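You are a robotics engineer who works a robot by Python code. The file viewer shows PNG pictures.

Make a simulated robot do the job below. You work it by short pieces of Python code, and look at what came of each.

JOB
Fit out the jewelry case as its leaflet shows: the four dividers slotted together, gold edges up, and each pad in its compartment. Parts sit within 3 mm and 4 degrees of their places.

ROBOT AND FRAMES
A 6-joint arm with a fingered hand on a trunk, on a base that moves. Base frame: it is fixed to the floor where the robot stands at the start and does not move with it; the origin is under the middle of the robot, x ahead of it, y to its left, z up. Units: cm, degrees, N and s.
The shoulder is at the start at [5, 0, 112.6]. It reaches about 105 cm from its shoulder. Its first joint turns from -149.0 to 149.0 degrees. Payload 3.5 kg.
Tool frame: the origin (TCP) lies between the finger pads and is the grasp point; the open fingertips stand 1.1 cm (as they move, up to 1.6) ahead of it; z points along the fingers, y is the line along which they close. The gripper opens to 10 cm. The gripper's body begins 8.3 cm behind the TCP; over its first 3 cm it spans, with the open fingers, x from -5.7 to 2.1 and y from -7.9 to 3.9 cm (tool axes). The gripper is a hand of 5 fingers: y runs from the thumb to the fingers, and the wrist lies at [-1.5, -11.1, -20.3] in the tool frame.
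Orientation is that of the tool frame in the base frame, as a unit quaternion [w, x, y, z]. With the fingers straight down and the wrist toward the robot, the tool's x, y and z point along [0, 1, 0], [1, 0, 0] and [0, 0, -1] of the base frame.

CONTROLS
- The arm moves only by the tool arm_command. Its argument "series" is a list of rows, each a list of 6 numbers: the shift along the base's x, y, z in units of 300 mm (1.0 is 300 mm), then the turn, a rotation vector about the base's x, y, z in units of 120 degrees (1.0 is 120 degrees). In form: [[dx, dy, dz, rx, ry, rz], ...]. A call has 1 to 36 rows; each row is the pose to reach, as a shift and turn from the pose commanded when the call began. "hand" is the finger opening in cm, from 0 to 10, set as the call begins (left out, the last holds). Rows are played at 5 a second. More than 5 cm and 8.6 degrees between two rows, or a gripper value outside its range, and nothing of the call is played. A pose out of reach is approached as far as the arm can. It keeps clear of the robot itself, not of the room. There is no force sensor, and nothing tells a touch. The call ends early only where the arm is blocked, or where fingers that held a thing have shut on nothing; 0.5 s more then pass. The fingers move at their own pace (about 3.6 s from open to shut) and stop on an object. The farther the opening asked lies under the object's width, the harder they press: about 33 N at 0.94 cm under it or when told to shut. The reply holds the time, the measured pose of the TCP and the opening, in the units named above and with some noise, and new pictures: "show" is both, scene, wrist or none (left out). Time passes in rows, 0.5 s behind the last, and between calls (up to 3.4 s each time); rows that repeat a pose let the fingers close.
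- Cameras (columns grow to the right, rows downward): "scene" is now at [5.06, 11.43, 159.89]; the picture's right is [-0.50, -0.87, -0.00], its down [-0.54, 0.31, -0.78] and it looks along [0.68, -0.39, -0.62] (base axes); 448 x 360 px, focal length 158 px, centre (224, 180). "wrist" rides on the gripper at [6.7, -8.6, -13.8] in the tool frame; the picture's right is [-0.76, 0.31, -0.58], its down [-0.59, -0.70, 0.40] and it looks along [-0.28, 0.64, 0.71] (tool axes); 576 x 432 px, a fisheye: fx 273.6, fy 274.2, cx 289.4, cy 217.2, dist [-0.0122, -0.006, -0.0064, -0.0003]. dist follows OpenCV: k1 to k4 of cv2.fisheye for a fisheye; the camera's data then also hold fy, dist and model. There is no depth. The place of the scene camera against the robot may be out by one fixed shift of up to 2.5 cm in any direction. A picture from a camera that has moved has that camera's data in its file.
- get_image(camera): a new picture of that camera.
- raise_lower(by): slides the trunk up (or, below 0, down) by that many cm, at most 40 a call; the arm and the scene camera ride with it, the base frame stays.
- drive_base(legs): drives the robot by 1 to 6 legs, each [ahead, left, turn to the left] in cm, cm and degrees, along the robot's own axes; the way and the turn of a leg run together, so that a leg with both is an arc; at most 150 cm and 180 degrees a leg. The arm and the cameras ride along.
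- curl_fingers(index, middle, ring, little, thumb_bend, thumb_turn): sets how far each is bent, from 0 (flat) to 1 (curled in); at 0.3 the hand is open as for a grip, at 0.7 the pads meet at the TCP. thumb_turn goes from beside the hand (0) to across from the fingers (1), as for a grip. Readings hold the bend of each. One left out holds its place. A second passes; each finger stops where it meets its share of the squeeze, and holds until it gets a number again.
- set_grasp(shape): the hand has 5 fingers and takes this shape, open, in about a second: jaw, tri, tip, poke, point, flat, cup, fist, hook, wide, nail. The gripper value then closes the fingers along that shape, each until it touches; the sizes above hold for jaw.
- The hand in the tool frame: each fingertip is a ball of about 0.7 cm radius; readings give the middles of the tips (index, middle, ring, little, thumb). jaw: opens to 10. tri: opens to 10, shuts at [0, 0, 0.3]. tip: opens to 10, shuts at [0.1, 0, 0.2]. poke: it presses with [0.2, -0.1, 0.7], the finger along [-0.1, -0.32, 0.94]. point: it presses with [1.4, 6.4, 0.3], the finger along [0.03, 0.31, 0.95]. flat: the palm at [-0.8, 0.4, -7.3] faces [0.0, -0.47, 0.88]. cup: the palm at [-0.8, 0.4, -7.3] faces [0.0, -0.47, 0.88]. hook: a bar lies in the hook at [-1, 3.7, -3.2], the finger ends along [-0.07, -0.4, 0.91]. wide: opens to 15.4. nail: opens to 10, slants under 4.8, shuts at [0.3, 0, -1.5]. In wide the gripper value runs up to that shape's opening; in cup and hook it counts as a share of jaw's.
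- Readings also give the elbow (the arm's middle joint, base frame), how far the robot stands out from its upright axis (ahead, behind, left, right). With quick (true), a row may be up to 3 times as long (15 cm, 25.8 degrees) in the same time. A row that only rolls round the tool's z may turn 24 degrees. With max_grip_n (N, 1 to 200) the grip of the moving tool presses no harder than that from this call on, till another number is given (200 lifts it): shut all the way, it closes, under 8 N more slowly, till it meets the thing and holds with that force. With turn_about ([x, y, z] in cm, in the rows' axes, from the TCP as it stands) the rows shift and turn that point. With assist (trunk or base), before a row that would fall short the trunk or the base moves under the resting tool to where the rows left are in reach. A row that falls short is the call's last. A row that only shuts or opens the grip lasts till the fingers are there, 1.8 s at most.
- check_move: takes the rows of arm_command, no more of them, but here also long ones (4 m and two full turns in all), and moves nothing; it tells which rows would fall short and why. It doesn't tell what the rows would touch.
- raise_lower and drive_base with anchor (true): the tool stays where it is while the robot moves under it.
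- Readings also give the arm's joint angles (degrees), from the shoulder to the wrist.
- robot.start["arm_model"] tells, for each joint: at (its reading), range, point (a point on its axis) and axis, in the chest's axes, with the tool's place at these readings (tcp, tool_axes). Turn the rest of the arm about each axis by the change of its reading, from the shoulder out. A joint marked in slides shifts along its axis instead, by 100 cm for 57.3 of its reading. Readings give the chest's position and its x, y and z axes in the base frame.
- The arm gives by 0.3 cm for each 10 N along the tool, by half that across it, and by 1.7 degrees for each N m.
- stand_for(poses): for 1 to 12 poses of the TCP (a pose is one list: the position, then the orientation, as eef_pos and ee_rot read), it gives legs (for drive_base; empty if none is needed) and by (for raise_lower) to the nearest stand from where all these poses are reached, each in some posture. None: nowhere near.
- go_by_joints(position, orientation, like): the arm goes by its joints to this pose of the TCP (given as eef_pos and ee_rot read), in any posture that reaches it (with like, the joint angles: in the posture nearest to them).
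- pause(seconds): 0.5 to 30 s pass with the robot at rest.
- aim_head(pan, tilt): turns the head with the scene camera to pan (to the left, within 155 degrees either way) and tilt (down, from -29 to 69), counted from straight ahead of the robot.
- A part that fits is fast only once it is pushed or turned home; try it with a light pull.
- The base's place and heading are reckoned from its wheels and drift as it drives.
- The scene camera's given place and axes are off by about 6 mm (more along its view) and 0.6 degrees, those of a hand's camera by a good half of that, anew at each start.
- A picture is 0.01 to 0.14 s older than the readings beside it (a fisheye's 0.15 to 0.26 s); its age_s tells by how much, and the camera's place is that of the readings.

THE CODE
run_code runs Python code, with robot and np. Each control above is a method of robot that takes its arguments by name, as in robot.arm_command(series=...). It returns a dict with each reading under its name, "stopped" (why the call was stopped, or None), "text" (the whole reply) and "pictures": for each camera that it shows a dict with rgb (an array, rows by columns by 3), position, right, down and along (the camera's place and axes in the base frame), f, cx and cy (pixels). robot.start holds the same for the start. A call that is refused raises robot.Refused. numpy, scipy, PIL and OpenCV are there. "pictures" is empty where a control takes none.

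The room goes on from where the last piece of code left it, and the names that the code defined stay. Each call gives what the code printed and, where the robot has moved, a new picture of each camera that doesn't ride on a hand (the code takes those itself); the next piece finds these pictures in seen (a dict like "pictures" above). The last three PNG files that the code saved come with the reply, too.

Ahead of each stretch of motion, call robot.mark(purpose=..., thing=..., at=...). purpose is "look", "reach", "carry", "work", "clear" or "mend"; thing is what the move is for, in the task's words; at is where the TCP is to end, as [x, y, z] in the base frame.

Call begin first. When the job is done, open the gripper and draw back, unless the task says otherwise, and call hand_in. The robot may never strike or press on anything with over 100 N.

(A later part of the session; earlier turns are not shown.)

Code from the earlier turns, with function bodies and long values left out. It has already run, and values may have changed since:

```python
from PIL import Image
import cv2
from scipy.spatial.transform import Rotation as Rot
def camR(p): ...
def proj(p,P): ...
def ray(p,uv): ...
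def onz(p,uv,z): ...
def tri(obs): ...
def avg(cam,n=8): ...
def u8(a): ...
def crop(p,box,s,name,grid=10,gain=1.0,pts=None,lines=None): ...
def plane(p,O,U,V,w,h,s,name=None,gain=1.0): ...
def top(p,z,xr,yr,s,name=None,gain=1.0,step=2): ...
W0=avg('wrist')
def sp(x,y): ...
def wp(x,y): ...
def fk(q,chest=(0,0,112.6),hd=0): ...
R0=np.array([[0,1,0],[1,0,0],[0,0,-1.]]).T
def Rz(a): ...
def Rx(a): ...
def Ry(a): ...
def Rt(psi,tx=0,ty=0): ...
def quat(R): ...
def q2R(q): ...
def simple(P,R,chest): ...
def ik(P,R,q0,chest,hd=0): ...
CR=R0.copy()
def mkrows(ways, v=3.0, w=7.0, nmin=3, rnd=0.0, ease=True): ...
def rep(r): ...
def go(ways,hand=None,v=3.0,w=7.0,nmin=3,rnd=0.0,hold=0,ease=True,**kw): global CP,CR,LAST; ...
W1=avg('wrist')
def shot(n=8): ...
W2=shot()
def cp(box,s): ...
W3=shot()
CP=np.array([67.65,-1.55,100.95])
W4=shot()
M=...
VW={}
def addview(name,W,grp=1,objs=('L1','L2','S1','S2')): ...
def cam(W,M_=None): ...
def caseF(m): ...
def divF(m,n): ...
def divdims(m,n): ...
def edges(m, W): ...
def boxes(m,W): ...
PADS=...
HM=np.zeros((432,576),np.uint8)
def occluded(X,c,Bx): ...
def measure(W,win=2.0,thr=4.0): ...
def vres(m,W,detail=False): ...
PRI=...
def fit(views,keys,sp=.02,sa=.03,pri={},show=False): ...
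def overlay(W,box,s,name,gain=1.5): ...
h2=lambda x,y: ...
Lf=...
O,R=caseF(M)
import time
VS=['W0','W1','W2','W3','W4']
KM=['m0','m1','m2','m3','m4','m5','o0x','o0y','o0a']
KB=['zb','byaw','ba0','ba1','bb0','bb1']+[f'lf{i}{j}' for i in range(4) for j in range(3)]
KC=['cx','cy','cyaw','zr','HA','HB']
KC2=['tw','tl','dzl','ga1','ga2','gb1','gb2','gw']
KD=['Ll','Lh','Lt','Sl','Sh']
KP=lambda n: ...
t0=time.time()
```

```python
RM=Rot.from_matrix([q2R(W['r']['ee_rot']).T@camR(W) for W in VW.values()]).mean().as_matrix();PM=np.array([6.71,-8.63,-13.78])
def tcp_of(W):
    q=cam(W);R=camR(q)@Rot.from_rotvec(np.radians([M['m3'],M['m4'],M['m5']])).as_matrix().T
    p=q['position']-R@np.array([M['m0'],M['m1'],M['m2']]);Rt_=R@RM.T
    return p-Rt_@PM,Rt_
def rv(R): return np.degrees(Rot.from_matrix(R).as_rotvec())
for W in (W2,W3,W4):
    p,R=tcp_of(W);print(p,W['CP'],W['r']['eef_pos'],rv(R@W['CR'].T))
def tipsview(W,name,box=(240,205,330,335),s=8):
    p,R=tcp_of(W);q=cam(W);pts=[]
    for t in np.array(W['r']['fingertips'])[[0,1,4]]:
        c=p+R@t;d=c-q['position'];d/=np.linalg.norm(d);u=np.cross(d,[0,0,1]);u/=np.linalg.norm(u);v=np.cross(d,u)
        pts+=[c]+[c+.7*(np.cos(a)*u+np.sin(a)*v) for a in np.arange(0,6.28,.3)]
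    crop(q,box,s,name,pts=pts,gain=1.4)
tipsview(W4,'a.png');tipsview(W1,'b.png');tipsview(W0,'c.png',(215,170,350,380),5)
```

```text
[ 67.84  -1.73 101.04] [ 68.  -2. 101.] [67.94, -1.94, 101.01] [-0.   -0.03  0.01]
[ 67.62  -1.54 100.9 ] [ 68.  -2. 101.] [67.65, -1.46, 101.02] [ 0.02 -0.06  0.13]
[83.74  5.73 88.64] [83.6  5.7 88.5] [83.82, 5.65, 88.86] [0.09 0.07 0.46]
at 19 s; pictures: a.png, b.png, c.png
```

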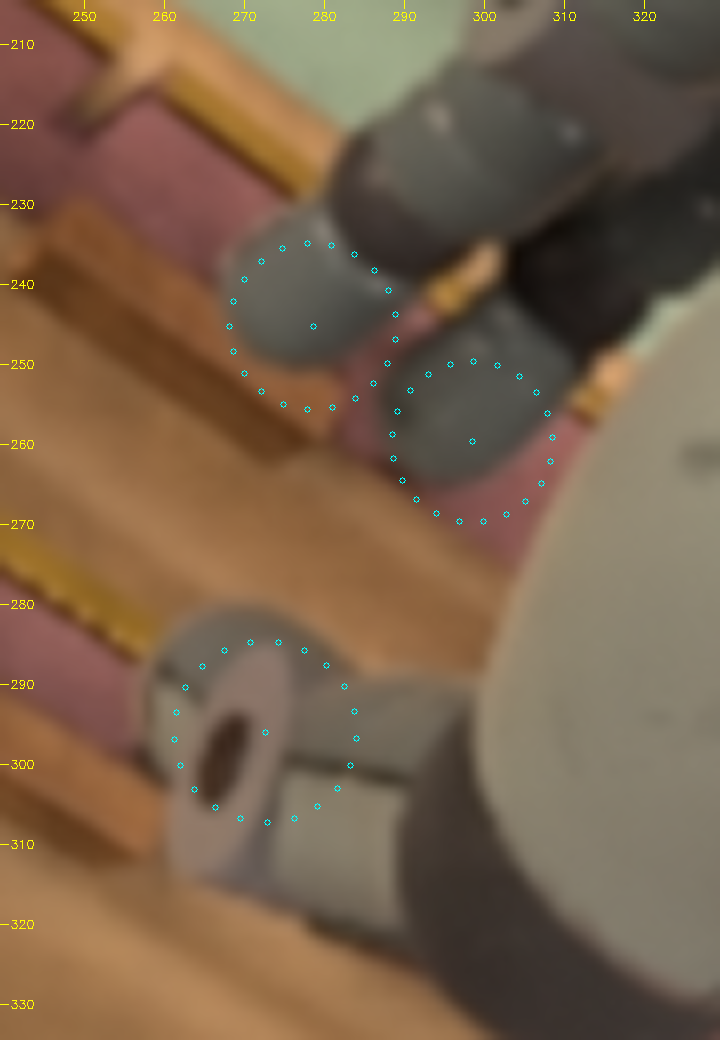

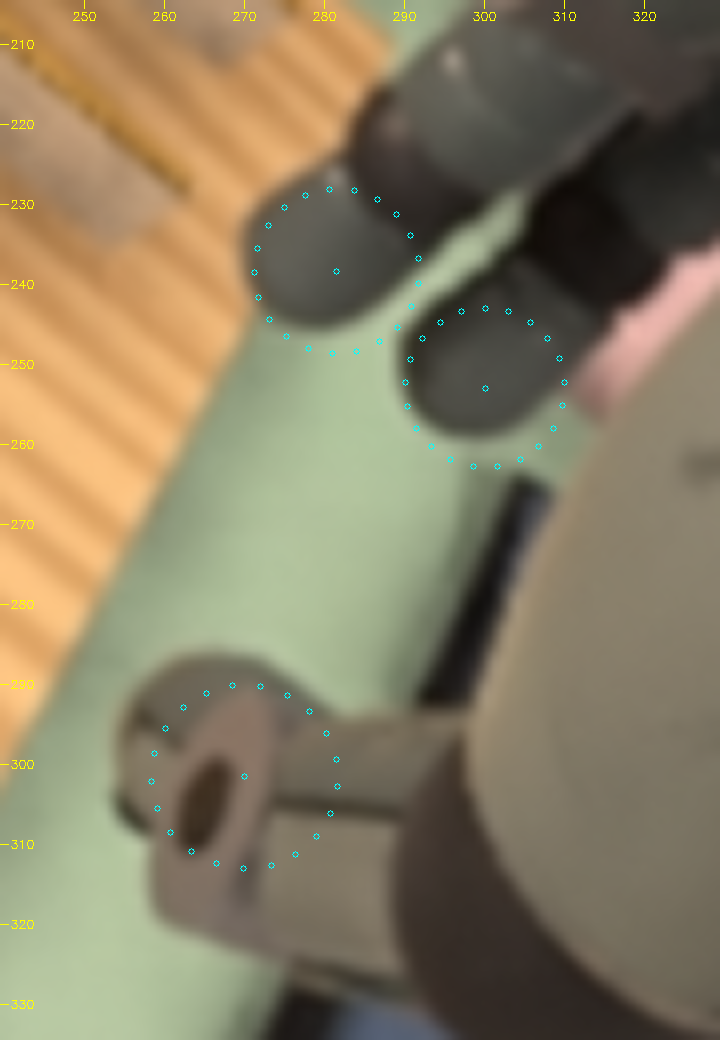

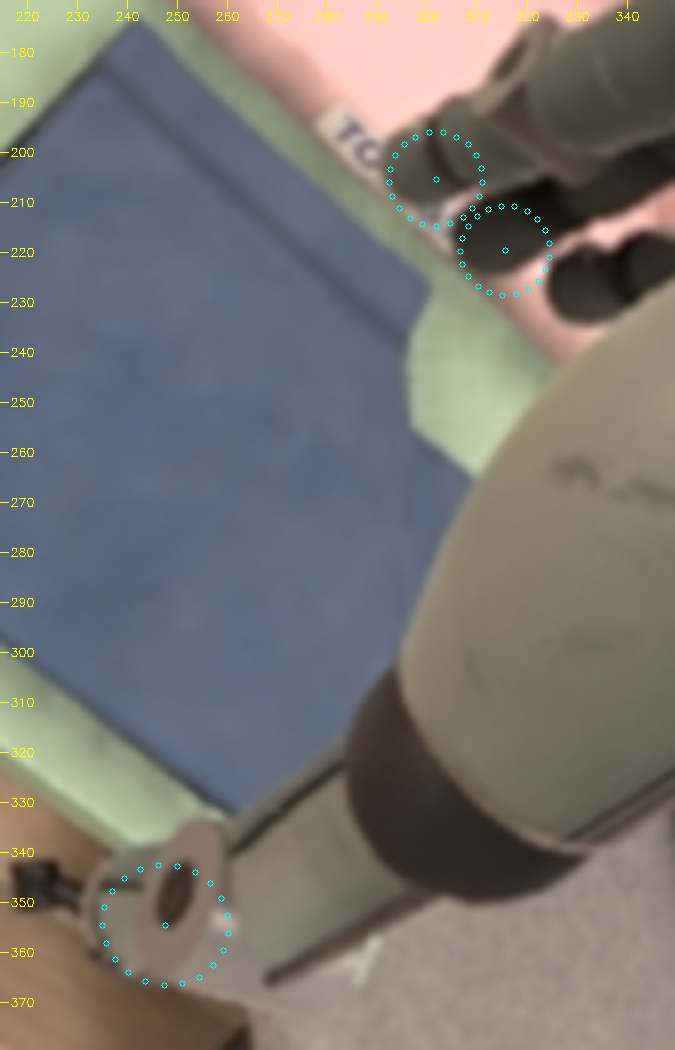

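```python
PRI['m0']=(.2,.12);PRI['m1']=(.15,.12)
KALL=lambda ns:KM+KB+KC+KC2+KD+sum([KP(n)[:4] for n in ns],[])
fit(VS,KALL(('L1','L2','S1','S2')),sp=.08,sa=.12,show=True)
tg=np.array([M['L1x'],M['L1y'],M['L1z']-.55]);print(tg)
r=go([(tg-[.14,.03,.14],Rt(-6.65))],v=2)
W5=shot();addview('W5',W5)
for win in (3,1.5): measure(W5,win);fit(['W5'],[],sp=.1,sa=.15,show=True)
print(tcp_of(W5)[0],rv(tcp_of(W5)[1]@R0.T))
overlay(W5,(0,100,460,432),3,'a.png')
```

```text
{'W0': (174, 0.21), 'W1': (363, 0.18), 'W2': (457, 0.18), 'W3': (448, 0.2), 'W4': (382, 0.19)}
m0=0.20(0.12) m1=0.14(0.12) m2=0.08(0.44) m3=-0.18(0.16) m4=0.03(0.13) m5=-0.03(0.13) o0x=-0.10(0.11) o0y=0.17(0.11) o0a=0.20(0.12) zb=80.97(0.35) byaw=-6.13(0.19) ba0=-11.58(0.32) ba1=24.45(0.33) bb0=-39.32(0.21) bb1=14.74(0.21) lf00=98.88(0.33) lf01=6.31(0.22) lf02=80.63(0.36) lf10=91.90(0.66) lf11=-35.13(0.25) lf12=80.43(0.63) lf20=106.80(0.38) lf21=-37.76(0.25) lf22=106.49(0.36) lf30=113.73(0.37) lf31=3.65(0.24) lf32=106.63(0.36) cx=68.63(0.29) cy=6.74(0.20) cyaw=-6.16(0.18) zr=86.00(0.33) HA=9.17(0.03) HB=13.15(0.04) tw=0.71(0.02) tl=0.48(0.02) dzl=0.07(0.04) ga1=-3.31(0.04) ga2=2.17(0.04) gb1=5.76(0.06) gb2=-2.56(0.05) gw=0.45(0.04) Ll=24.52(0.09) Lh=3.65(0.03) Lt=0.36(0.02) Sl=16.69(0.13) Sh=3.27(0.09) L1x=83.56(0.29) L1y=5.47(0.21) L1z=84.96(0.33) L1yaw=-6.21(0.20) L2x=88.99(0.30) L2y=4.89(0.21) L2z=84.98(0.34) L2yaw=173.59(0.23) S1x=79.65(0.32) S1y=-21.74(0.22) S1z=84.44(0.34) S1yaw=-6.05(0.31) S2x=85.49(0.34) S2y=-22.38(0.23) S2z=84.70(0.36) S2yaw=173.63(0.51)
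W0 [-0.    0.01 -0.03  0.    0.08  0.03]
W1 [ 0.03  0.02 -0.01  0.08 -0.03 -0.03]
W2 [-0.03 -0.03  0.07 -0.11 -0.05  0.01]
W3 [-0.01 -0.02  0.05  0.02 -0.07 -0.08]
W4 [ 0.02  0.01 -0.09 -0.    0.08  0.06]
[83.56  5.47 84.41]
t 20.5 stopped None pos [83.43, 5.46, 84.49] cmd [83.42  5.44 84.27] roterr [0.   0.   0.33] gap 2.04 q [-31.6, 77.2, 0.0, 13.5, -28.9, -50.3, 51.7]
{'W5': (383, 0.24)}

W5 [ 0.01  0.05  0.16  0.06 -0.11 -0.03]
{'W5': (384, 0.25)}

W5 [ 0.01  0.04  0.21  0.07 -0.04 -0.01]
[83.42  5.44 84.8 ] [-0.01  0.06 -6.3 ]
at 21 s; pictures: scene, a.png
```

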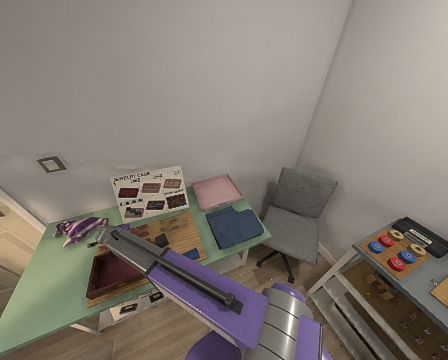

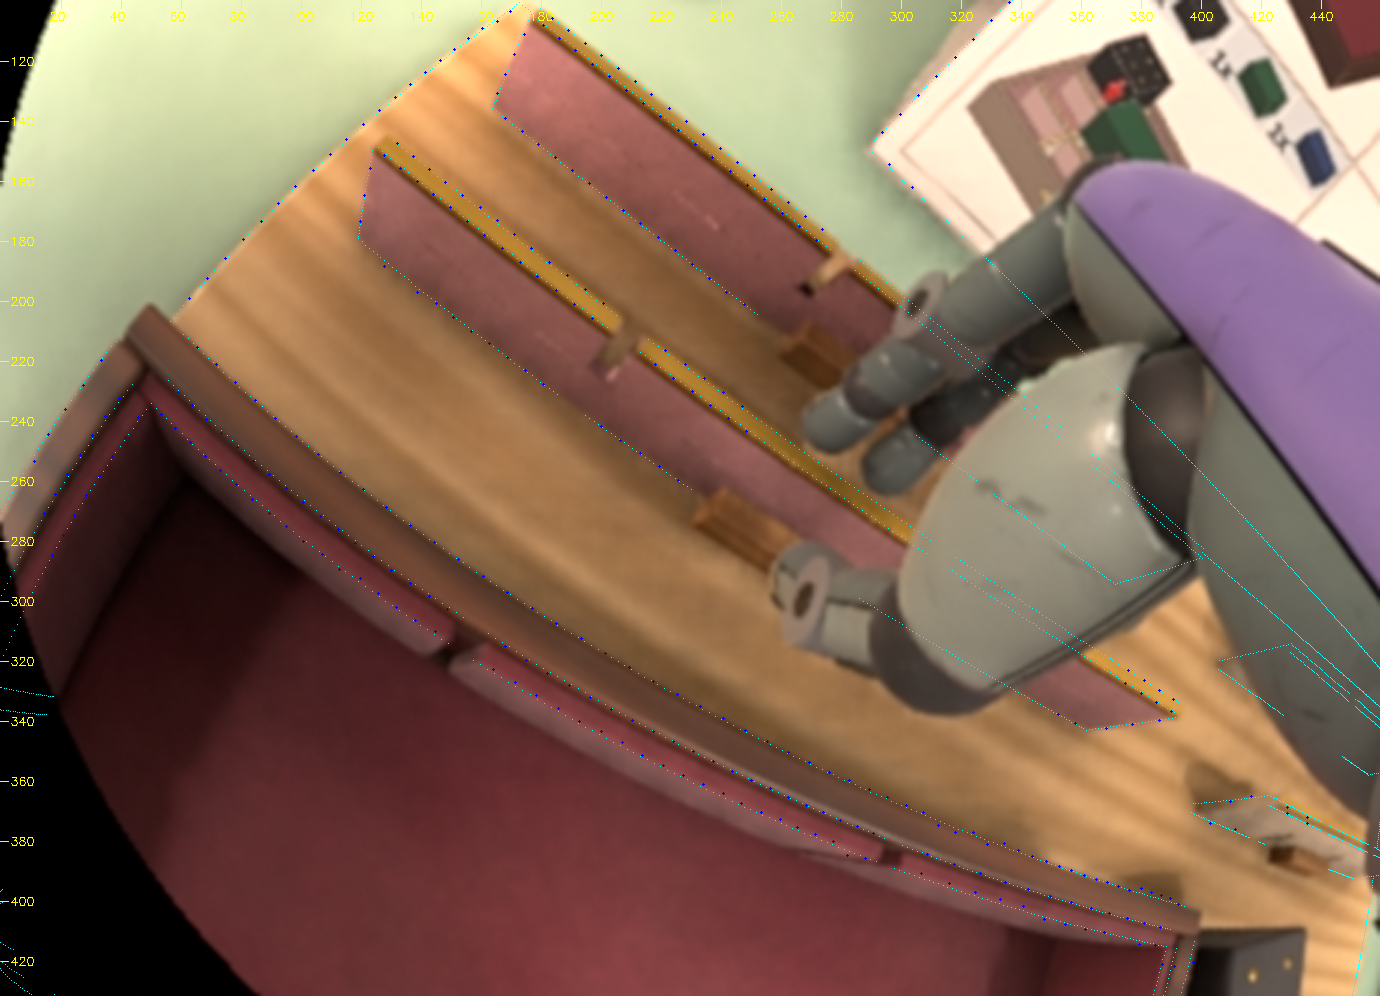

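```python
def blend(W):
    if 'raw' in W: return
    W['raw']={k:np.array(W[k]) for k in ('position','right','down','along')}
    R=q2R(W['r']['ee_rot']);Rc=Rot.from_matrix([R@RM,camR(W)]).mean().as_matrix()
    p=np.array(W['r']['eef_pos'])+Rc@RM.T@PM
    W['position']=(W['position']+p)/2;W['right'],W['down'],W['along']=Rc.T
for W in VW.values(): blend(W)
VS=list(VW)
for it in range(2):
    fit(VS,KALL(('L1','L2','S1','S2')),sp=.07,sa=.1,show=it==1)
    for v in VS: measure(VW[v],1.5)
for v in VS[2:]:
    W=VW[v];p,R=tcp_of(W);print(v,p,W['CP'],W['r']['eef_pos'],rv(R@W['CR'].T))
print(vres(M,W5,True))
```

```text
{'W0': (174, 0.19), 'W1': (363, 0.18), 'W2': (447, 0.18), 'W3': (437, 0.18), 'W4': (379, 0.14), 'W5': (387, 0.18)}
m0=0.20(0.12) m1=0.15(0.12) m2=-0.03(0.44) m3=-0.35(0.14) m4=-0.03(0.12) m5=0.07(0.12) o0x=-0.11(0.09) o0y=0.16(0.09) o0a=0.20(0.10) zb=80.96(0.34) byaw=-6.22(0.17) ba0=-11.75(0.31) ba1=24.20(0.32) bb0=-39.32(0.20) bb1=14.80(0.20) lf00=98.81(0.31) lf01=6.28(0.21) lf02=80.56(0.35) lf10=91.63(0.65) lf11=-35.18(0.24) lf12=80.37(0.62) lf20=106.58(0.35) lf21=-37.85(0.24) lf22=106.39(0.36) lf30=113.63(0.34) lf31=3.56(0.22) lf32=106.57(0.35) cx=68.53(0.29) cy=6.79(0.20) cyaw=-6.29(0.16) zr=85.93(0.32) HA=9.20(0.02) HB=13.21(0.04) tw=0.73(0.01) tl=0.47(0.01) dzl=0.03(0.03) ga1=-3.32(0.04) ga2=2.18(0.04) gb1=5.78(0.06) gb2=-2.57(0.05) gw=0.46(0.04) Ll=24.63(0.08) Lh=3.65(0.03) Lt=0.40(0.01) Sl=16.69(0.13) Sh=3.27(0.09) L1x=83.50(0.29) L1y=5.47(0.20) L1z=84.88(0.33) L1yaw=-6.37(0.18) L2x=89.02(0.29) L2y=4.89(0.20) L2z=84.80(0.33) L2yaw=173.37(0.21) S1x=79.49(0.31) S1y=-21.77(0.21) S1z=84.39(0.34) S1yaw=-6.10(0.30) S2x=85.30(0.32) S2y=-22.41(0.22) S2z=84.65(0.35) S2yaw=173.20(0.48)
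W0 [-0.02 -0.   -0.03 -0.01  0.07  0.02]
W1 [ 0.03 -0.   -0.    0.06 -0.03 -0.04]
W2 [-0.01  0.01  0.05 -0.06 -0.02  0.03]
W3 [-0.02 -0.05 -0.02 -0.06 -0.02 -0.02]
W4 [ 0.    0.03 -0.18  0.06  0.06  0.02]
W5 [ 0.02  0.02  0.18  0.   -0.03 -0.03]
W2 [ 67.84  -1.75 101.05] [ 68.  -2. 101.] [67.94, -1.94, 101.01] [ 0.   -0.01  0.02]
W3 [ 67.62  -1.55 100.92] [ 68.  -2. 101.] [67.65, -1.46, 101.02] [ 0.02 -0.02  0.13]
W4 [83.76  5.72 88.6 ] [83.6  5.7 88.5] [83.82, 5.65, 88.86] [0.06 0.1  0.45]
W5 [83.45  5.44 84.72] [83.42  5.44 84.27] [83.43, 5.46, 84.49] [-0.04  0.02  0.31]
{'rimA1': (54, -0.12), 'rimB1': (5, -0.25), 'linA10': (11, 0.28), 'loA10': (12, -0.06), 'linA11': (20, -0.82), 'loA11': (20, -0.1), 'linA12': (17, 0.24), 'linB12': (8, 0.03), 'loA12': (17, 0.41), 'loB12': (8, 0.57), 'rimB-1': (1, -1.09), 'linB-12': (1, 0.33), 'loB-12': (1, -0.59), 'bdLeft': (21, 0.09), 'leaf0': (2, 0.79), 'leaf2': (31, -0.04), 'leaf3': (28, 0.05), 'L1tn0': (4, 0.4), 'L1tf0': (4, 0.47), 'L1b0': (2, -0.12), 'L1tn1': (6, 0.25), 'L1tf1': (6, -0.08), 'L1b1': (5, -0.11), 'L1tn2': (13, 0.24), 'L1tf2': (13, -0.17), 'L1b2': (9, 0.19), 'L1e1': (3, -0.06), 'L1e-1': (3, 0.03), 'L2tn0': (17, -0.11), 'L2tf0': (17, 0.05), 'L2b0': (15, 0.2), 'L2tf1': (1, 0.15), 'L2e-1': (4, -0.02), 'S1tn2': (2, -0.24), 'S1tf2': (2, 1.05), 'S1b2': (2, -0.03), 'S1e1': (1, -0.26)}
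at 21 s; pictures: none, as the robot has not moved
```

```python
r=robot.get_image(camera='wrist');print({k:v for k,v in r.items() if k!='pictures'},r['pictures']['wrist']['age_s'],r['pictures']['wrist']['position'],W5['raw']['position'])
W6=shot();addview('W6',W6);blend(W6)
print(np.abs(W6['rgb']-W5['rgb']).mean())
for win in (3,1.5): measure(W6,win);fit(['W6'],[],sp=.2,sa=.15,show=True)
print(tcp_of(W6)[0],rv(tcp_of(W6)[1]@R0.T))
```

```text
{'stopped': None, 'text': 'taken', 'taken': ''} 0.24 [75.59 13.02 98.37] [75.59 13.02 98.37]
2.6330304
{'W6': (389, 0.19)}

W6 [ 0.02  0.02  0.18 -0.01 -0.02 -0.04]
{'W6': (383, 0.18)}

W6 [ 0.03  0.02  0.2  -0.01  0.01 -0.03]
[83.44  5.44 84.73] [-0.05  0.06 -6.34]
at 21 s; pictures: none, as the robot has not moved
```

```python
LAST=robot.pause(seconds=0.5);rep(LAST)
del VW['W6']
W6=shot();addview('W6',W6);blend(W6);print(W6['raw']['position'])
print(np.abs(W6['rgb']-W5['rgb']).mean())
for win in (3,1.5): measure(W6,win);fit(['W6'],[],sp=.2,sa=.15,show=True)
print(tcp_of(W6)[0],rv(tcp_of(W6)[1]@R0.T))
```

```text
t 21.0 stopped None pos [83.44, 5.42, 84.47] cmd [83.42  5.44 84.27] roterr [0.09 0.08 0.33] gap 2.04 q [-31.6, 77.2, 0.0, 13.5, -28.9, -50.3, 51.7]
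[75.6  12.99 98.36]
5.3748827
{'W6': (391, 0.18)}

W6 [ 0.04  0.06  0.02 -0.03 -0.01 -0.04]
{'W6': (385, 0.18)}

W6 [ 0.04  0.06  0.02 -0.03  0.   -0.03]
[83.46  5.44 84.54] [-0.03  0.1  -6.34]
at 21 s; pictures: scene
```

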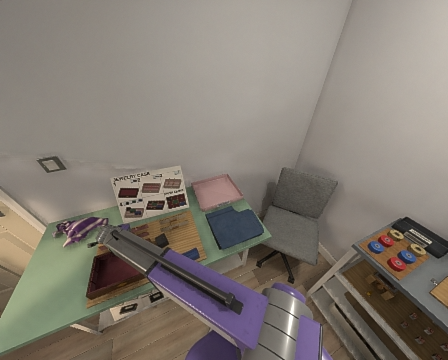

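```python
r=go([(CP,CR)],hand=0,nmin=5,max_grip_n=20);print(r['fingertips'],r['bend'])
W7=shot();addview('W7',W7);blend(W7)
M0=dict(M)
overlay(W7,(0,100,460,432),3,'a.png')
```

```text
t 23.4 stopped None pos [83.54, 5.4, 84.58] cmd [83.42  5.44 84.27] roterr [0.   0.   0.33] gap 0.02 q [-31.6, 77.2, 0.0, 13.5, -28.9, -50.3, 51.6]
[[0.8, 0.75, 0.18], [-0.81, 0.68, 0.41], [-2.26, -1.97, -5.16], [-3.16, -1.85, -6.1], [0.16, -0.67, 0.17]] [0.7, 0.7, 1.0, 1.0, 0.7, 1.0]
at 23 s; pictures: scene, a.png
```

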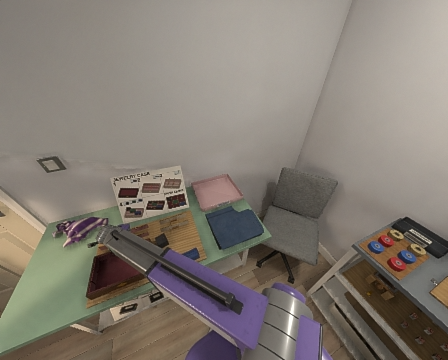

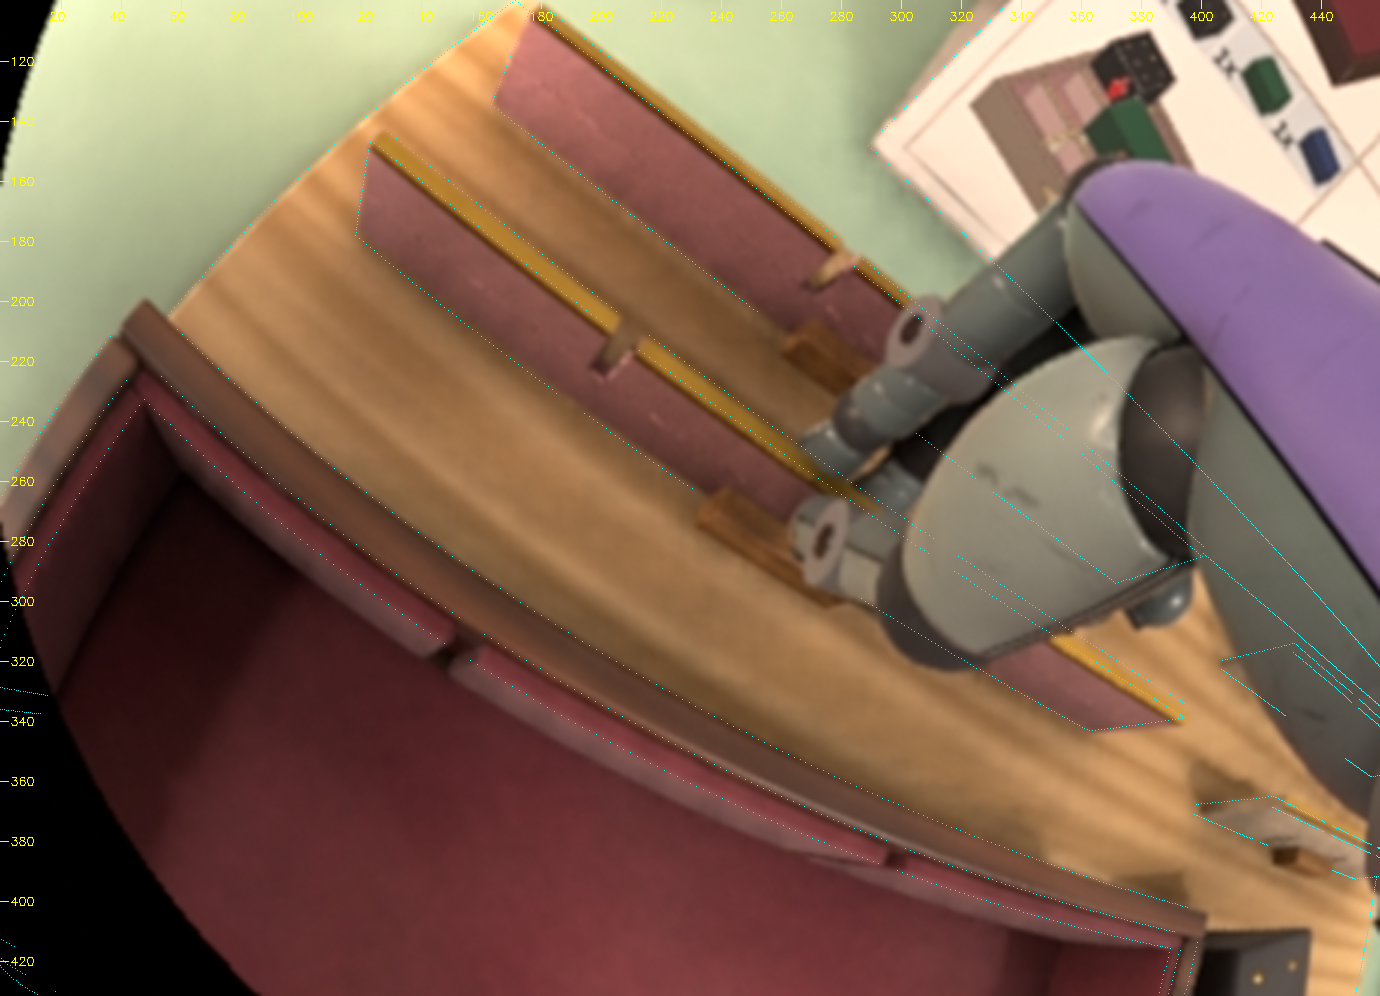

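```python
W7['objs']=['L2','S1','S2']
def case2w(a,b,z): O,R=caseF(M);return O+R@np.array([a,b,z],float)
tg=case2w(M['ga2'],0,M['zr']+M['Lh']+.6);d=tg-np.array([M['L1x'],M['L1y'],M['L1z']]);print(d)
robot.mark(purpose='carry',thing='near long divider',at=[float(tg[0]),float(tg[1]),85.2])
P=CP.copy()
r=go([(P+[0,0,6.3],CR),(P+d+[1.5,0,1.0],CR),(P+d,CR)],v=2.2,rnd=.9,hold=2);print(r['fingertips'])
def snap(name,objs,held=None,n=8):
    W=shot(n);addview(name,W,GRP,objs);blend(W)
    if held is not None:
        nm=held[0]+name.lower();W['held']=nm;W['objs'].append(nm);p,R=tcp_of(W);setpose(nm,p+R@held[1],R@held[2])
    return W
def setpose(n,O,R):
    a=Rot.from_matrix(R).as_euler('ZXY',degrees=True)
    M.update({n+'x':float(O[0]),n+'y':float(O[1]),n+'z':float(O[2]),n+'yaw':float(a[0]),n+'tilt':float(a[1]),n+'lean':float(a[2])})
def inhand(W,n):
    p,R=tcp_of(W);O,Rd=divF(M,n);return (n[0],R.T@(O-p),R.T@Rd)
GRP=1
H=inhand(W6,'L1');print(H)
W8=snap('W8',['L2','S1','S2'],H)
overlay(W8,(0,100,460,432),3,'a.png')
```

```text
[-12.81   1.08   5.3 ]
t 26.1 stopped None pos [70.55, 6.3, 89.67] cmd [70.61  6.52 89.56] roterr [0.   0.   0.33] gap 0.01 q [-39.0, 79.9, 0.0, 7.4, -31.1, -56.3, 57.8]
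[[0.95, 0.61, 0.22], [-0.75, 0.59, 0.46], [-2.28, -1.96, -5.46], [-3.14, -1.73, -6.35], [0.2, -0.63, 0.3]]
('L', array([ 0.03,  0.03, -0.34]), array([[-0.,  1., -0.],
       [ 1.,  0., -0.],
       [-0., -0., -1.]]))
at 26 s; pictures: scene, a.png
```

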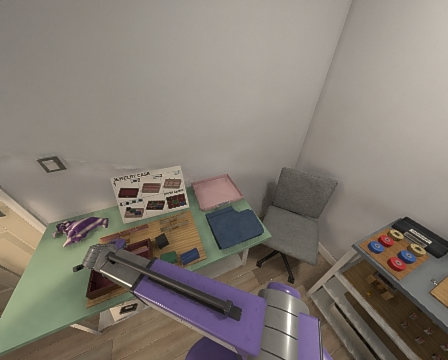

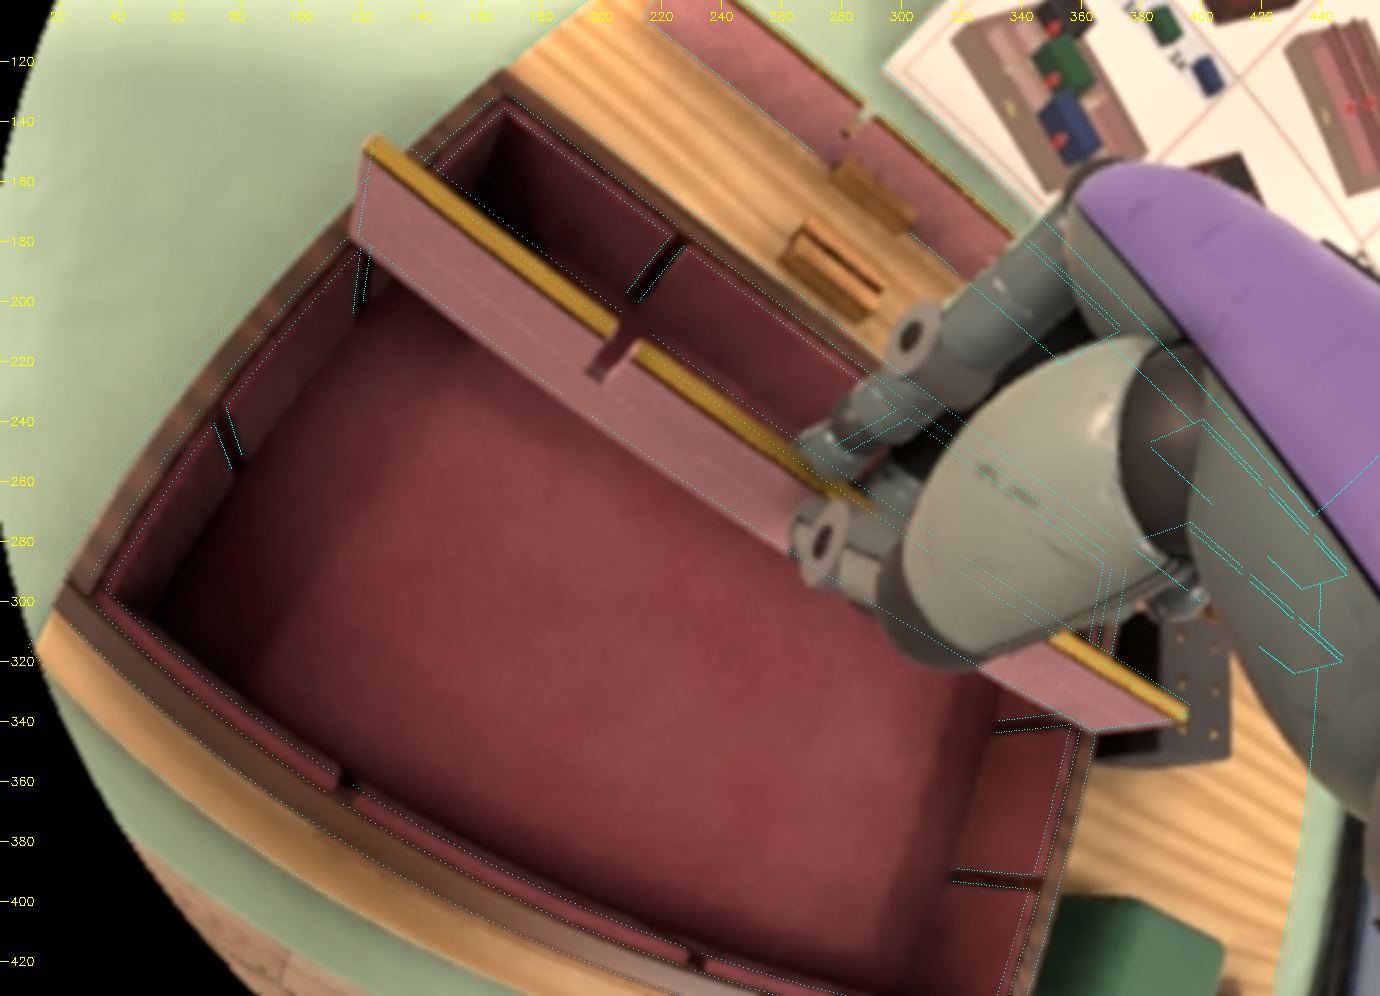

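```python
HMC=np.zeros((432,576),np.uint8)
cv2.circle(HMC,(289,217),287,1,-1);HMC[:4]=0;HMC[-4:]=0;HMC[:,:4]=0
cv2.fillPoly(HMC,[np.array([(260,245),(272,230),(298,196),(360,148),(400,150),(450,178),(512,232),(540,205),(576,200),(576,432),(450,432),(448,376),(420,350),(398,312),(378,313),(368,308),(322,327),(303,324),(262,300),(257,275)])],0)
def stale(pri=None):
    p={f'{v}_{i}':(0,.2) for v in ('W1','W2','W4','W5') for i in range(3)}
    if pri: p.update(pri)
    return p
def locate(W,wins=(4,2.5,1.5),show=True):
    v=W['name']
    for k,win in enumerate(wins):
        measure(W,win);h=W.get('held','#')
        W['meas']={n:a for n,a in W['meas'].items() if not n.startswith(h) and (win<3 or n[:2] in('ri','bd','le'))}
        fit([v],[],sp=.15,sa=.2,show=show and k==len(wins)-1)
def fitheld(W,wins=(3,2,1.5),sz=.15,sl=2.0):
    n=W['held'];pri={n+'z':(M[n+'z'],sz),n+'lean':(M[n+'lean'],sl)}
    for k,win in enumerate(wins):
        measure(W,win);fit([W['name']],KP(n),sp=.15,sa=.2,pri=pri,show=k==len(wins)-1)
def incase(n):
    O,R=caseF(M);Od,Rd=divF(M,n);hl,h,t,sl=divdims(M,n)
    c=np.array([R.T@(Od+Rd@np.array([0,e*hl,z])-O)-[0,0,M['zr']] for z in (-h,0) for e in (1,-1)])
    print(n,'bottom ends',c[0],c[1],'top ends',c[2],c[3],'| ga',round(M['ga1'],2),round(M['ga2'],2),'gb',round(M['gb1'],2),round(M['gb2'],2),'walls',round(M['HA']-M['tw'],2),round(M['HB']-M['tw'],2))
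    return c
W8['HM']=HMC;W7['HM']=HMC
locate(W7);locate(W8);fitheld(W8);incase('Lw8')
VS=list(VW)
for it in range(2):
    for v in VS: measure(VW[v],1.5)
    fit(VS,KALL(('L1','L2','S1','S2'))+KP('Lw8'),sp=.07,sa=.1,pri=stale(),show=it==1)
incase('Lw8');print(inhand(W8,'Lw8')[1],inhand(W6,'L1')[1],tcp_of(W8)[0])
print(vres(M,W8,True))
overlay(W8,(65,130,165,260),9,'a.png',1.8);overlay(W8,(305,300,405,410),10,'b.png',1.8)
```

```text
{'W7': (317, 0.16)}

W7 [ 0.    0.05 -0.05  0.01 -0.   -0.03]
{'W8': (391, 0.23)}

W8 [ 0.05  0.18  0.   -0.   -0.09 -0.1 ]
{'W8': (475, 0.24)}
Lw8x=70.36(0.06) Lw8y=6.56(0.10) Lw8z=90.18(0.08) Lw8yaw=-6.09(0.35) Lw8lean=-1.68(0.33) Lw8tilt=0.42(0.60)
W8 [ 0.05  0.18  0.   -0.   -0.09 -0.1 ]
Lw8 bottom ends [ 1.91 12.31  0.69] [  2.   -12.32   0.51] top ends [ 1.8  12.28  4.33] [  1.89 -12.34   4.15] | ga -3.32 2.18 gb 5.78 -2.57 walls 8.47 12.47
{'W0': (174, 0.21), 'W1': (355, 0.18), 'W2': (430, 0.17), 'W3': (426, 0.17), 'W4': (376, 0.15), 'W5': (386, 0.14), 'W6': (387, 0.14), 'W7': (318, 0.13), 'W8': (475, 0.2)}
m0=0.20(0.12) m1=0.15(0.12) m2=-0.03(0.44) m3=-0.29(0.14) m4=-0.03(0.10) m5=-0.04(0.13) o0x=-0.08(0.15) o0y=0.11(0.15) o0a=0.25(0.09) zb=81.07(0.33) byaw=-6.06(0.18) ba0=-11.74(0.30) ba1=24.09(0.31) bb0=-39.34(0.21) bb1=14.67(0.19) lf00=98.75(0.31) lf01=6.28(0.21) lf02=80.61(0.34) lf10=91.73(0.50) lf11=-35.15(0.25) lf12=80.40(0.50) lf20=106.63(0.35) lf21=-37.76(0.25) lf22=106.45(0.34) lf30=113.59(0.33) lf31=3.63(0.23) lf32=106.58(0.34) cx=68.51(0.28) cy=6.70(0.19) cyaw=-6.13(0.17) zr=85.97(0.32) HA=9.20(0.03) HB=13.19(0.04) tw=0.74(0.01) tl=0.46(0.01) dzl=0.00(0.02) ga1=-3.33(0.02) ga2=2.18(0.03) gb1=5.83(0.03) gb2=-2.56(0.05) gw=0.47(0.03) Ll=24.55(0.08) Lh=3.61(0.02) Lt=0.41(0.01) Sl=16.67(0.13) Sh=3.27(0.08) L1x=83.46(0.28) L1y=5.44(0.20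) L1z=84.94(0.32) L1yaw=-6.22(0.18) L2x=88.92(0.29) L2y=4.87(0.20) L2z=84.90(0.33) L2yaw=173.56(0.21) S1x=79.54(0.30) S1y=-21.79(0.22) S1z=84.46(0.33) S1yaw=-5.96(0.30) S2x=85.36(0.32) S2y=-22.41(0.23) S2z=84.69(0.35) S2yaw=173.35(0.46) Lw8x=70.25(0.29) Lw8y=6.42(0.22) Lw8z=90.35(0.34) Lw8yaw=-5.57(0.44) Lw8lean=-1.89(0.42) Lw8tilt=0.97(0.69)
W0 [-0.    0.   -0.02  0.01  0.05  0.01]
W1 [ 0.05  0.    0.01  0.07 -0.02 -0.03]
W2 [-0.04 -0.    0.08 -0.05  0.01  0.04]
W3 [-0.01 -0.1  -0.01 -0.08 -0.    0.01]
W4 [-0.03  0.01 -0.23  0.03  0.01  0.02]
W5 [-0.   -0.03  0.21 -0.    0.02 -0.  ]
W6 [ 0.01  0.01  0.03 -0.02  0.   -0.01]
W7 [-0.02  0.   -0.03  0.01  0.02  0.  ]
W8 [ 0.03  0.09  0.03  0.03 -0.07 -0.04]
Lw8 bottom ends [ 1.76 12.24  0.99] [  2.   -12.3    0.57] top ends [ 1.64 12.18  4.6 ] [  1.88 -12.37   4.18] | ga -3.33 2.18 gb 5.83 -2.56 walls 8.46 12.46
[-0.04 -0.35 -0.64] [ 0.04  0.02 -0.39] [70.6   6.42 89.72]
{'rimA1': (17, -0.03), 'rimB1': (26, -0.18), 'linB10': (8, 0.06), 'loB10': (8, 0.32), 'linA11': (8, 0.6), 'linB11': (8, 0.65), 'loA11': (8, -0.4), 'loB11': (9, 0.49), 'linA12': (9, 0.56), 'linB12': (4, 0.17), 'loA12': (9, -0.73), 'loB12': (4, 0.76), 'grB11': (1, -0.02), 'grB12': (1, 0.35), 'grA13': (2, -0.51), 'grB13': (2, -0.13), 'grA14': (2, 0.01), 'grB14': (1, 0.11), 'rimA-1': (27, -0.2), 'rimB-1': (12, -0.14), 'linA-10': (3, 0.09), 'linB-10': (4, -1.17), 'loA-10': (1, 0.95), 'loB-10': (4, 0.43), 'linA-11': (17, 0.1), 'linB-11': (6, -1.12), 'loA-11': (17, 0.55), 'loB-11': (6, 0.22), 'linA-12': (13, 0.02), 'loA-12': (13, 0.39), 'grB-11': (3, 0.08), 'grB-12': (3, 0.05), 'grB-13': (2, -0.04), 'grB-14': (1, -0.41), 'bdLeft': (13, 0.11), 'bdRight': (7, 0.02), 'bdFront': (14, 0.01), 'leaf0': (6, -0.27), 'leaf1': (6, -0.06), 'leaf2': (28, 0.11), 'leaf3': (23, -0.15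), 'L2tn0': (10, 0.62), 'L2tf0': (8, -1.33), 'L2b0': (9, 0.06), 'L2tn1': (6, 0.02), 'L2e-1': (2, -0.15), 'Lw8tn0': (7, 0.13), 'Lw8tf0': (6, -0.25), 'Lw8b0': (5, 0.33), 'Lw8tn1': (6, 0.08), 'Lw8tf1': (6, -0.07), 'Lw8b1': (10, -0.07), 'Lw8tn2': (14, 0.13), 'Lw8tf2': (13, -0.18), 'Lw8b2': (11, 0.03), 'Lw8e1': (3, -0.04), 'Lw8e-1': (3, -0.06)}
at 26 s; pictures: a.png, b.png
```

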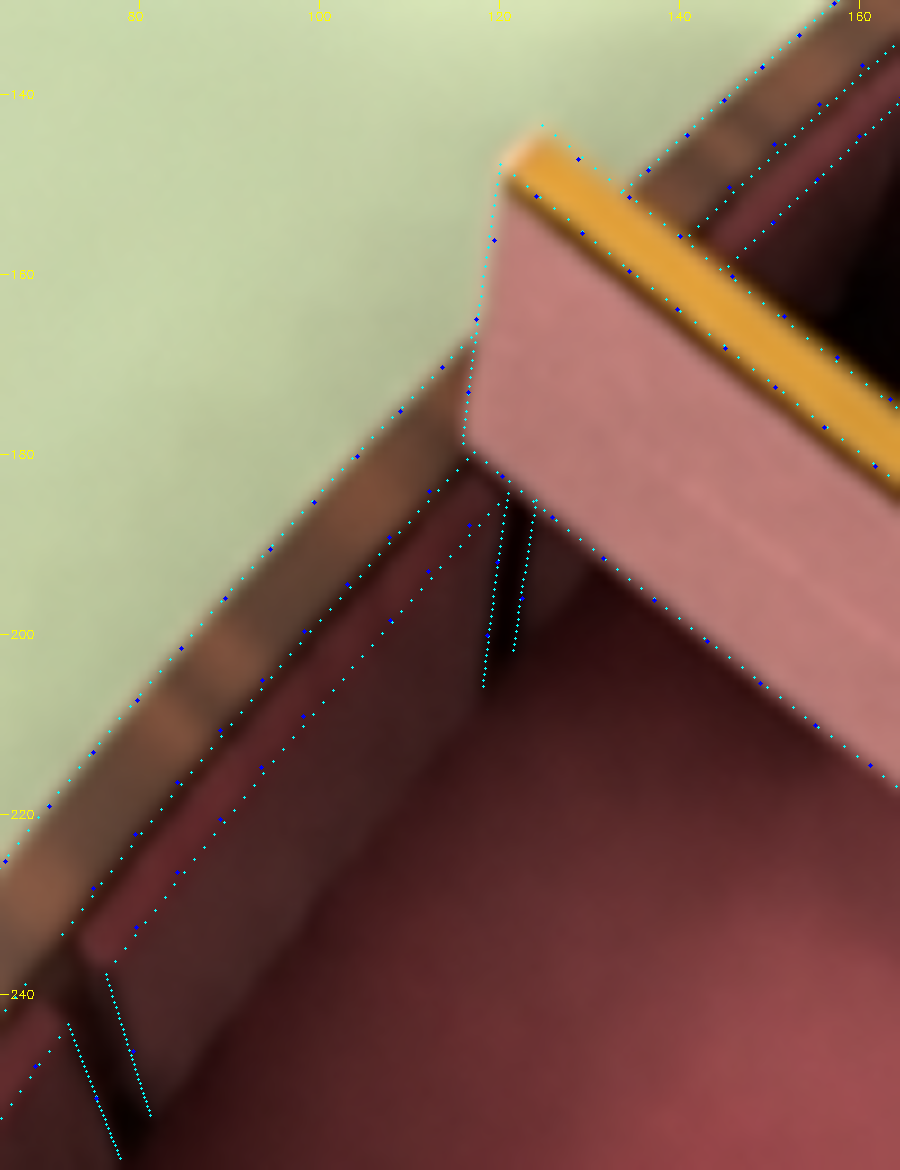

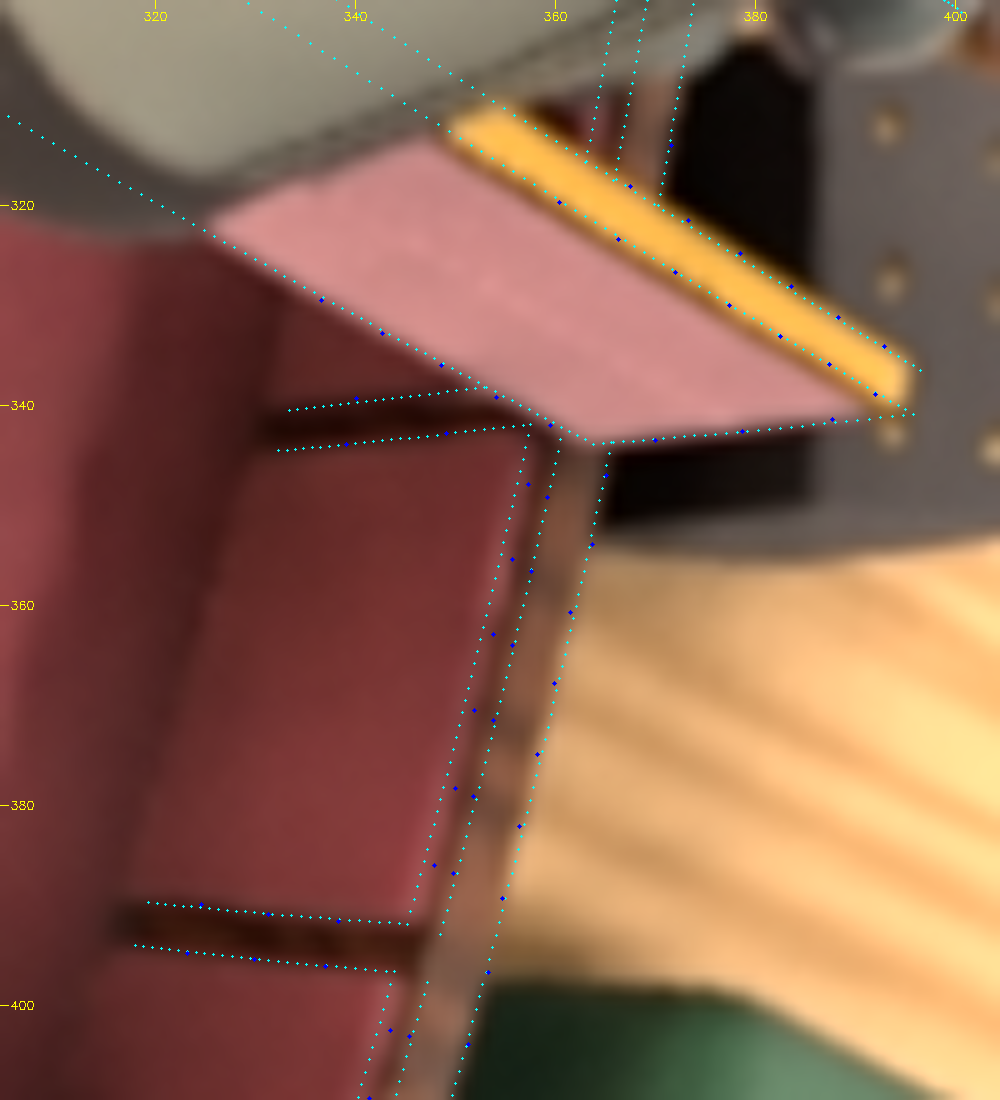

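```python
import inspect
_measure=measure
GAM=1.0
def measure(W,win=2.0,thr=4.0):
    rgb=W['rgb']
    if GAM!=1.0: W['rgb']=(255*1.3*(np.maximum(rgb,0)/255)**GAM).astype(np.float32)
    try: _measure(W,win,thr if GAM==1 else 1.5)
    finally: W['rgb']=rgb
    W['meas']={n:a for n,a in W['meas'].items() if n[:2]!='lo'}
def fitheld(W,H,wins=(3,2,1.5),sz=.05,st=.2,sl=2.0,sxy=.15):
    n=W['held'];p,R=tcp_of(W);setpose(n,p+R@H[1],R@H[2])
    pri={n+'z':(M[n+'z'],sz),n+'lean':(M[n+'lean'],sl),n+'tilt':(M[n+'tilt'],st),n+'x':(M[n+'x'],sxy),n+'y':(M[n+'y'],sxy)}
    for k,win in enumerate(wins):
        measure(W,win);fit([W['name']],KP(n),sp=.15,sa=.2,pri=pri,show=k==len(wins)-1)
    h=inhand(W,n);print('in hand',h[1],'rot change',rv(h[2]@H[2].T),{k:v[1] for k,v in vres(M,W,True).items() if k.startswith(n)});return h
PRI['tw']=(.8,.03);PRI['dzl']=(.15,.15)
Msave=dict(M)
for GAM in (2.2,1.0):
    M.update(Msave)
    for it in range(3):
        for v in VS:
            measure(VW[v],1.5);VW[v]['meas']={n:a for n,a in VW[v]['meas'].items() if n[1]!='w'}
        fit(VS,KALL(('L1','L2','S1','S2')),sp=.07,sa=.1,pri=stale(),show=it==2)
    H=inhand(W6,'L1');H=(H[0],H[1]+[.08,-.03,.08],H[2]);print(H[1])
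    fitheld(W8,H);incase('Lw8')
```

```text
{'W0': (168, 0.18), 'W1': (346, 0.13), 'W2': (391, 0.11), 'W3': (381, 0.11), 'W4': (328, 0.12), 'W5': (327, 0.1), 'W6': (327, 0.11), 'W7': (258, 0.1), 'W8': (304, 0.09)}
m0=0.20(0.12) m1=0.15(0.12) m2=-0.00(0.44) m3=-0.34(0.14) m4=0.00(0.11) m5=-0.10(0.13) o0x=-0.06(0.15) o0y=0.16(0.15) o0a=0.20(0.09) zb=81.16(0.34) byaw=-6.08(0.18) ba0=-11.72(0.31) ba1=24.07(0.31) bb0=-39.28(0.21) bb1=14.58(0.19) lf00=98.82(0.31) lf01=6.21(0.21) lf02=80.55(0.34) lf10=91.70(0.50) lf11=-35.14(0.25) lf12=80.46(0.50) lf20=106.62(0.35) lf21=-37.74(0.26) lf22=106.43(0.35) lf30=113.61(0.33) lf31=3.60(0.24) lf32=106.51(0.34) cx=68.50(0.29) cy=6.68(0.20) cyaw=-6.17(0.18) zr=86.02(0.33) HA=9.20(0.03) HB=13.16(0.04) tw=0.80(0.03) tl=0.38(0.03) dzl=0.13(0.04) ga1=-3.31(0.05) ga2=2.18(0.07) gb1=5.82(0.09) gb2=-2.55(0.08) gw=0.55(0.07) Ll=24.59(0.08) Lh=3.66(0.03) Lt=0.40(0.01) Sl=16.74(0.13) Sh=3.27(0.09) L1x=83.45(0.29) L1y=5.40(0.20) L1z=84.92(0.33) L1yaw=-6.19(0.19) L2x=88.91(0.29) L2y=4.81(0.20) L2z=84.91(0.33) L2yaw=173.76(0.21) S1x=79.51(0.31) S1y=-21.82(0.22) S1z=84.41(0.34) S1yaw=-6.05(0.30) S2x=85.26(0.33) S2y=-22.32(0.23) S2z=84.77(0.37) S2yaw=172.98(0.48)
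W0 [ 0.    0.   -0.01  0.01  0.02  0.01]
W1 [ 0.03  0.01  0.01  0.06 -0.05 -0.04]
W2 [-0.04 -0.02  0.07 -0.08  0.02  0.05]
W3 [-0.   -0.08 -0.02 -0.08  0.   -0.  ]
W4 [-0.03  0.03 -0.24  0.03  0.02  0.01]
W5 [-0.   -0.03  0.18  0.01  0.01  0.  ]
W6 [ 0.01  0.01  0.01 -0.   -0.01  0.  ]
W7 [-0.02  0.   -0.05  0.02  0.03  0.01]
W8 [ 0.02  0.07  0.06  0.03 -0.04 -0.03]
[ 0.07 -0.02 -0.32]
{'W8': (390, 0.08)}
Lw8x=70.44(0.03) Lw8y=6.53(0.04) Lw8z=90.09(0.04) Lw8yaw=-6.15(0.12) Lw8lean=-1.79(0.22) Lw8tilt=-0.04(0.18)
W8 [ 0.03  0.07  0.06  0.03 -0.03 -0.03]
in hand [ 0.1  -0.17 -0.34] rot change [-1.65 -0.04 -0.14] {'Lw8tn0': -0.03, 'Lw8tf0': 0.04, 'Lw8b0': -0.23, 'Lw8tn1': -0.09, 'Lw8tf1': -0.03, 'Lw8b1': -0.04, 'Lw8tn2': -0.01, 'Lw8tf2': -0.0, 'Lw8b2': 0.0, 'Lw8e1': -0.53, 'Lw8e-1': 0.33}
Lw8 bottom ends [ 2.05 12.35  0.4 ] [  2.06 -12.24   0.42] top ends [ 1.94 12.36  4.06] [  1.94 -12.23   4.08] | ga -3.31 2.18 gb 5.82 -2.55 walls 8.4 12.36
{'W0': (169, 0.19), 'W1': (346, 0.19), 'W2': (388, 0.18), 'W3': (382, 0.16), 'W4': (322, 0.16), 'W5': (325, 0.15), 'W6': (328, 0.13), 'W7': (258, 0.14), 'W8': (310, 0.15)}
m0=0.20(0.12) m1=0.15(0.12) m2=-0.04(0.44) m3=-0.26(0.14) m4=-0.02(0.11) m5=-0.05(0.13) o0x=-0.09(0.15) o0y=0.09(0.15) o0a=0.24(0.09) zb=81.08(0.34) byaw=-6.04(0.18) ba0=-11.74(0.31) ba1=24.05(0.31) bb0=-39.33(0.21) bb1=14.67(0.19) lf00=98.76(0.31) lf01=6.30(0.21) lf02=80.63(0.34) lf10=91.75(0.50) lf11=-35.15(0.25) lf12=80.40(0.50) lf20=106.66(0.35) lf21=-37.76(0.25) lf22=106.47(0.34) lf30=113.60(0.33) lf31=3.64(0.24) lf32=106.60(0.34) cx=68.52(0.29) cy=6.71(0.19) cyaw=-6.11(0.17) zr=85.97(0.33) HA=9.20(0.03) HB=13.18(0.04) tw=0.80(0.03) tl=0.39(0.03) dzl=0.06(0.03) ga1=-3.33(0.02) ga2=2.18(0.03) gb1=5.83(0.03) gb2=-2.55(0.05) gw=0.47(0.03) Ll=24.55(0.08) Lh=3.61(0.02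) Lt=0.41(0.01) Sl=16.68(0.13) Sh=3.27(0.08) L1x=83.47(0.29) L1y=5.45(0.20) L1z=84.94(0.33) L1yaw=-6.20(0.18) L2x=88.92(0.29) L2y=4.88(0.20) L2z=84.92(0.33) L2yaw=173.59(0.21) S1x=79.56(0.30) S1y=-21.78(0.22) S1z=84.45(0.33) S1yaw=-5.95(0.30) S2x=85.36(0.32) S2y=-22.40(0.23) S2z=84.71(0.35) S2yaw=173.34(0.46)
W0 [-0.    0.   -0.02  0.01  0.05  0.  ]
W1 [ 0.05 -0.01 -0.01  0.08 -0.03 -0.03]
W2 [-0.03  0.02  0.07 -0.06  0.01  0.04]
W3 [-0.02 -0.09 -0.02 -0.09 -0.    0.01]
W4 [-0.03  0.02 -0.23  0.03  0.01  0.01]
W5 [ 0.   -0.03  0.2   0.    0.01 -0.  ]
W6 [ 0.01  0.01  0.03 -0.02 -0.   -0.  ]
W7 [-0.02  0.   -0.03  0.01  0.02  0.01]
W8 [ 0.03  0.08  0.04  0.02 -0.05 -0.04]
[ 0.13 -0.01 -0.32]
{'W8': (394, 0.18)}
Lw8x=70.46(0.03) Lw8y=6.59(0.04) Lw8z=90.07(0.04) Lw8yaw=-6.12(0.13) Lw8lean=-1.04(0.24) Lw8tilt=0.01(0.19)
W8 [ 0.03  0.09  0.03  0.01 -0.05 -0.05]
in hand [ 0.14 -0.16 -0.35] rot change [-0.87  0.   -0.19] {'Lw8tn0': 0.24, 'Lw8tf0': -0.33, 'Lw8b0': 0.06, 'Lw8tn1': 0.15, 'Lw8tf1': -0.28, 'Lw8b1': -0.14, 'Lw8tn2': 0.2, 'Lw8tf2': -0.45, 'Lw8b2': 0.15, 'Lw8e1': -0.59, 'Lw8e-1': 0.91}
Lw8 bottom ends [ 2.01 12.36  0.49] [  2.   -12.2    0.49] top ends [ 1.94 12.36  4.1 ] [  1.94 -12.2    4.1 ] | ga -3.33 2.18 gb 5.83 -2.55 walls 8.4 12.39
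at 26 s; pictures: none, as the robot has not moved
```

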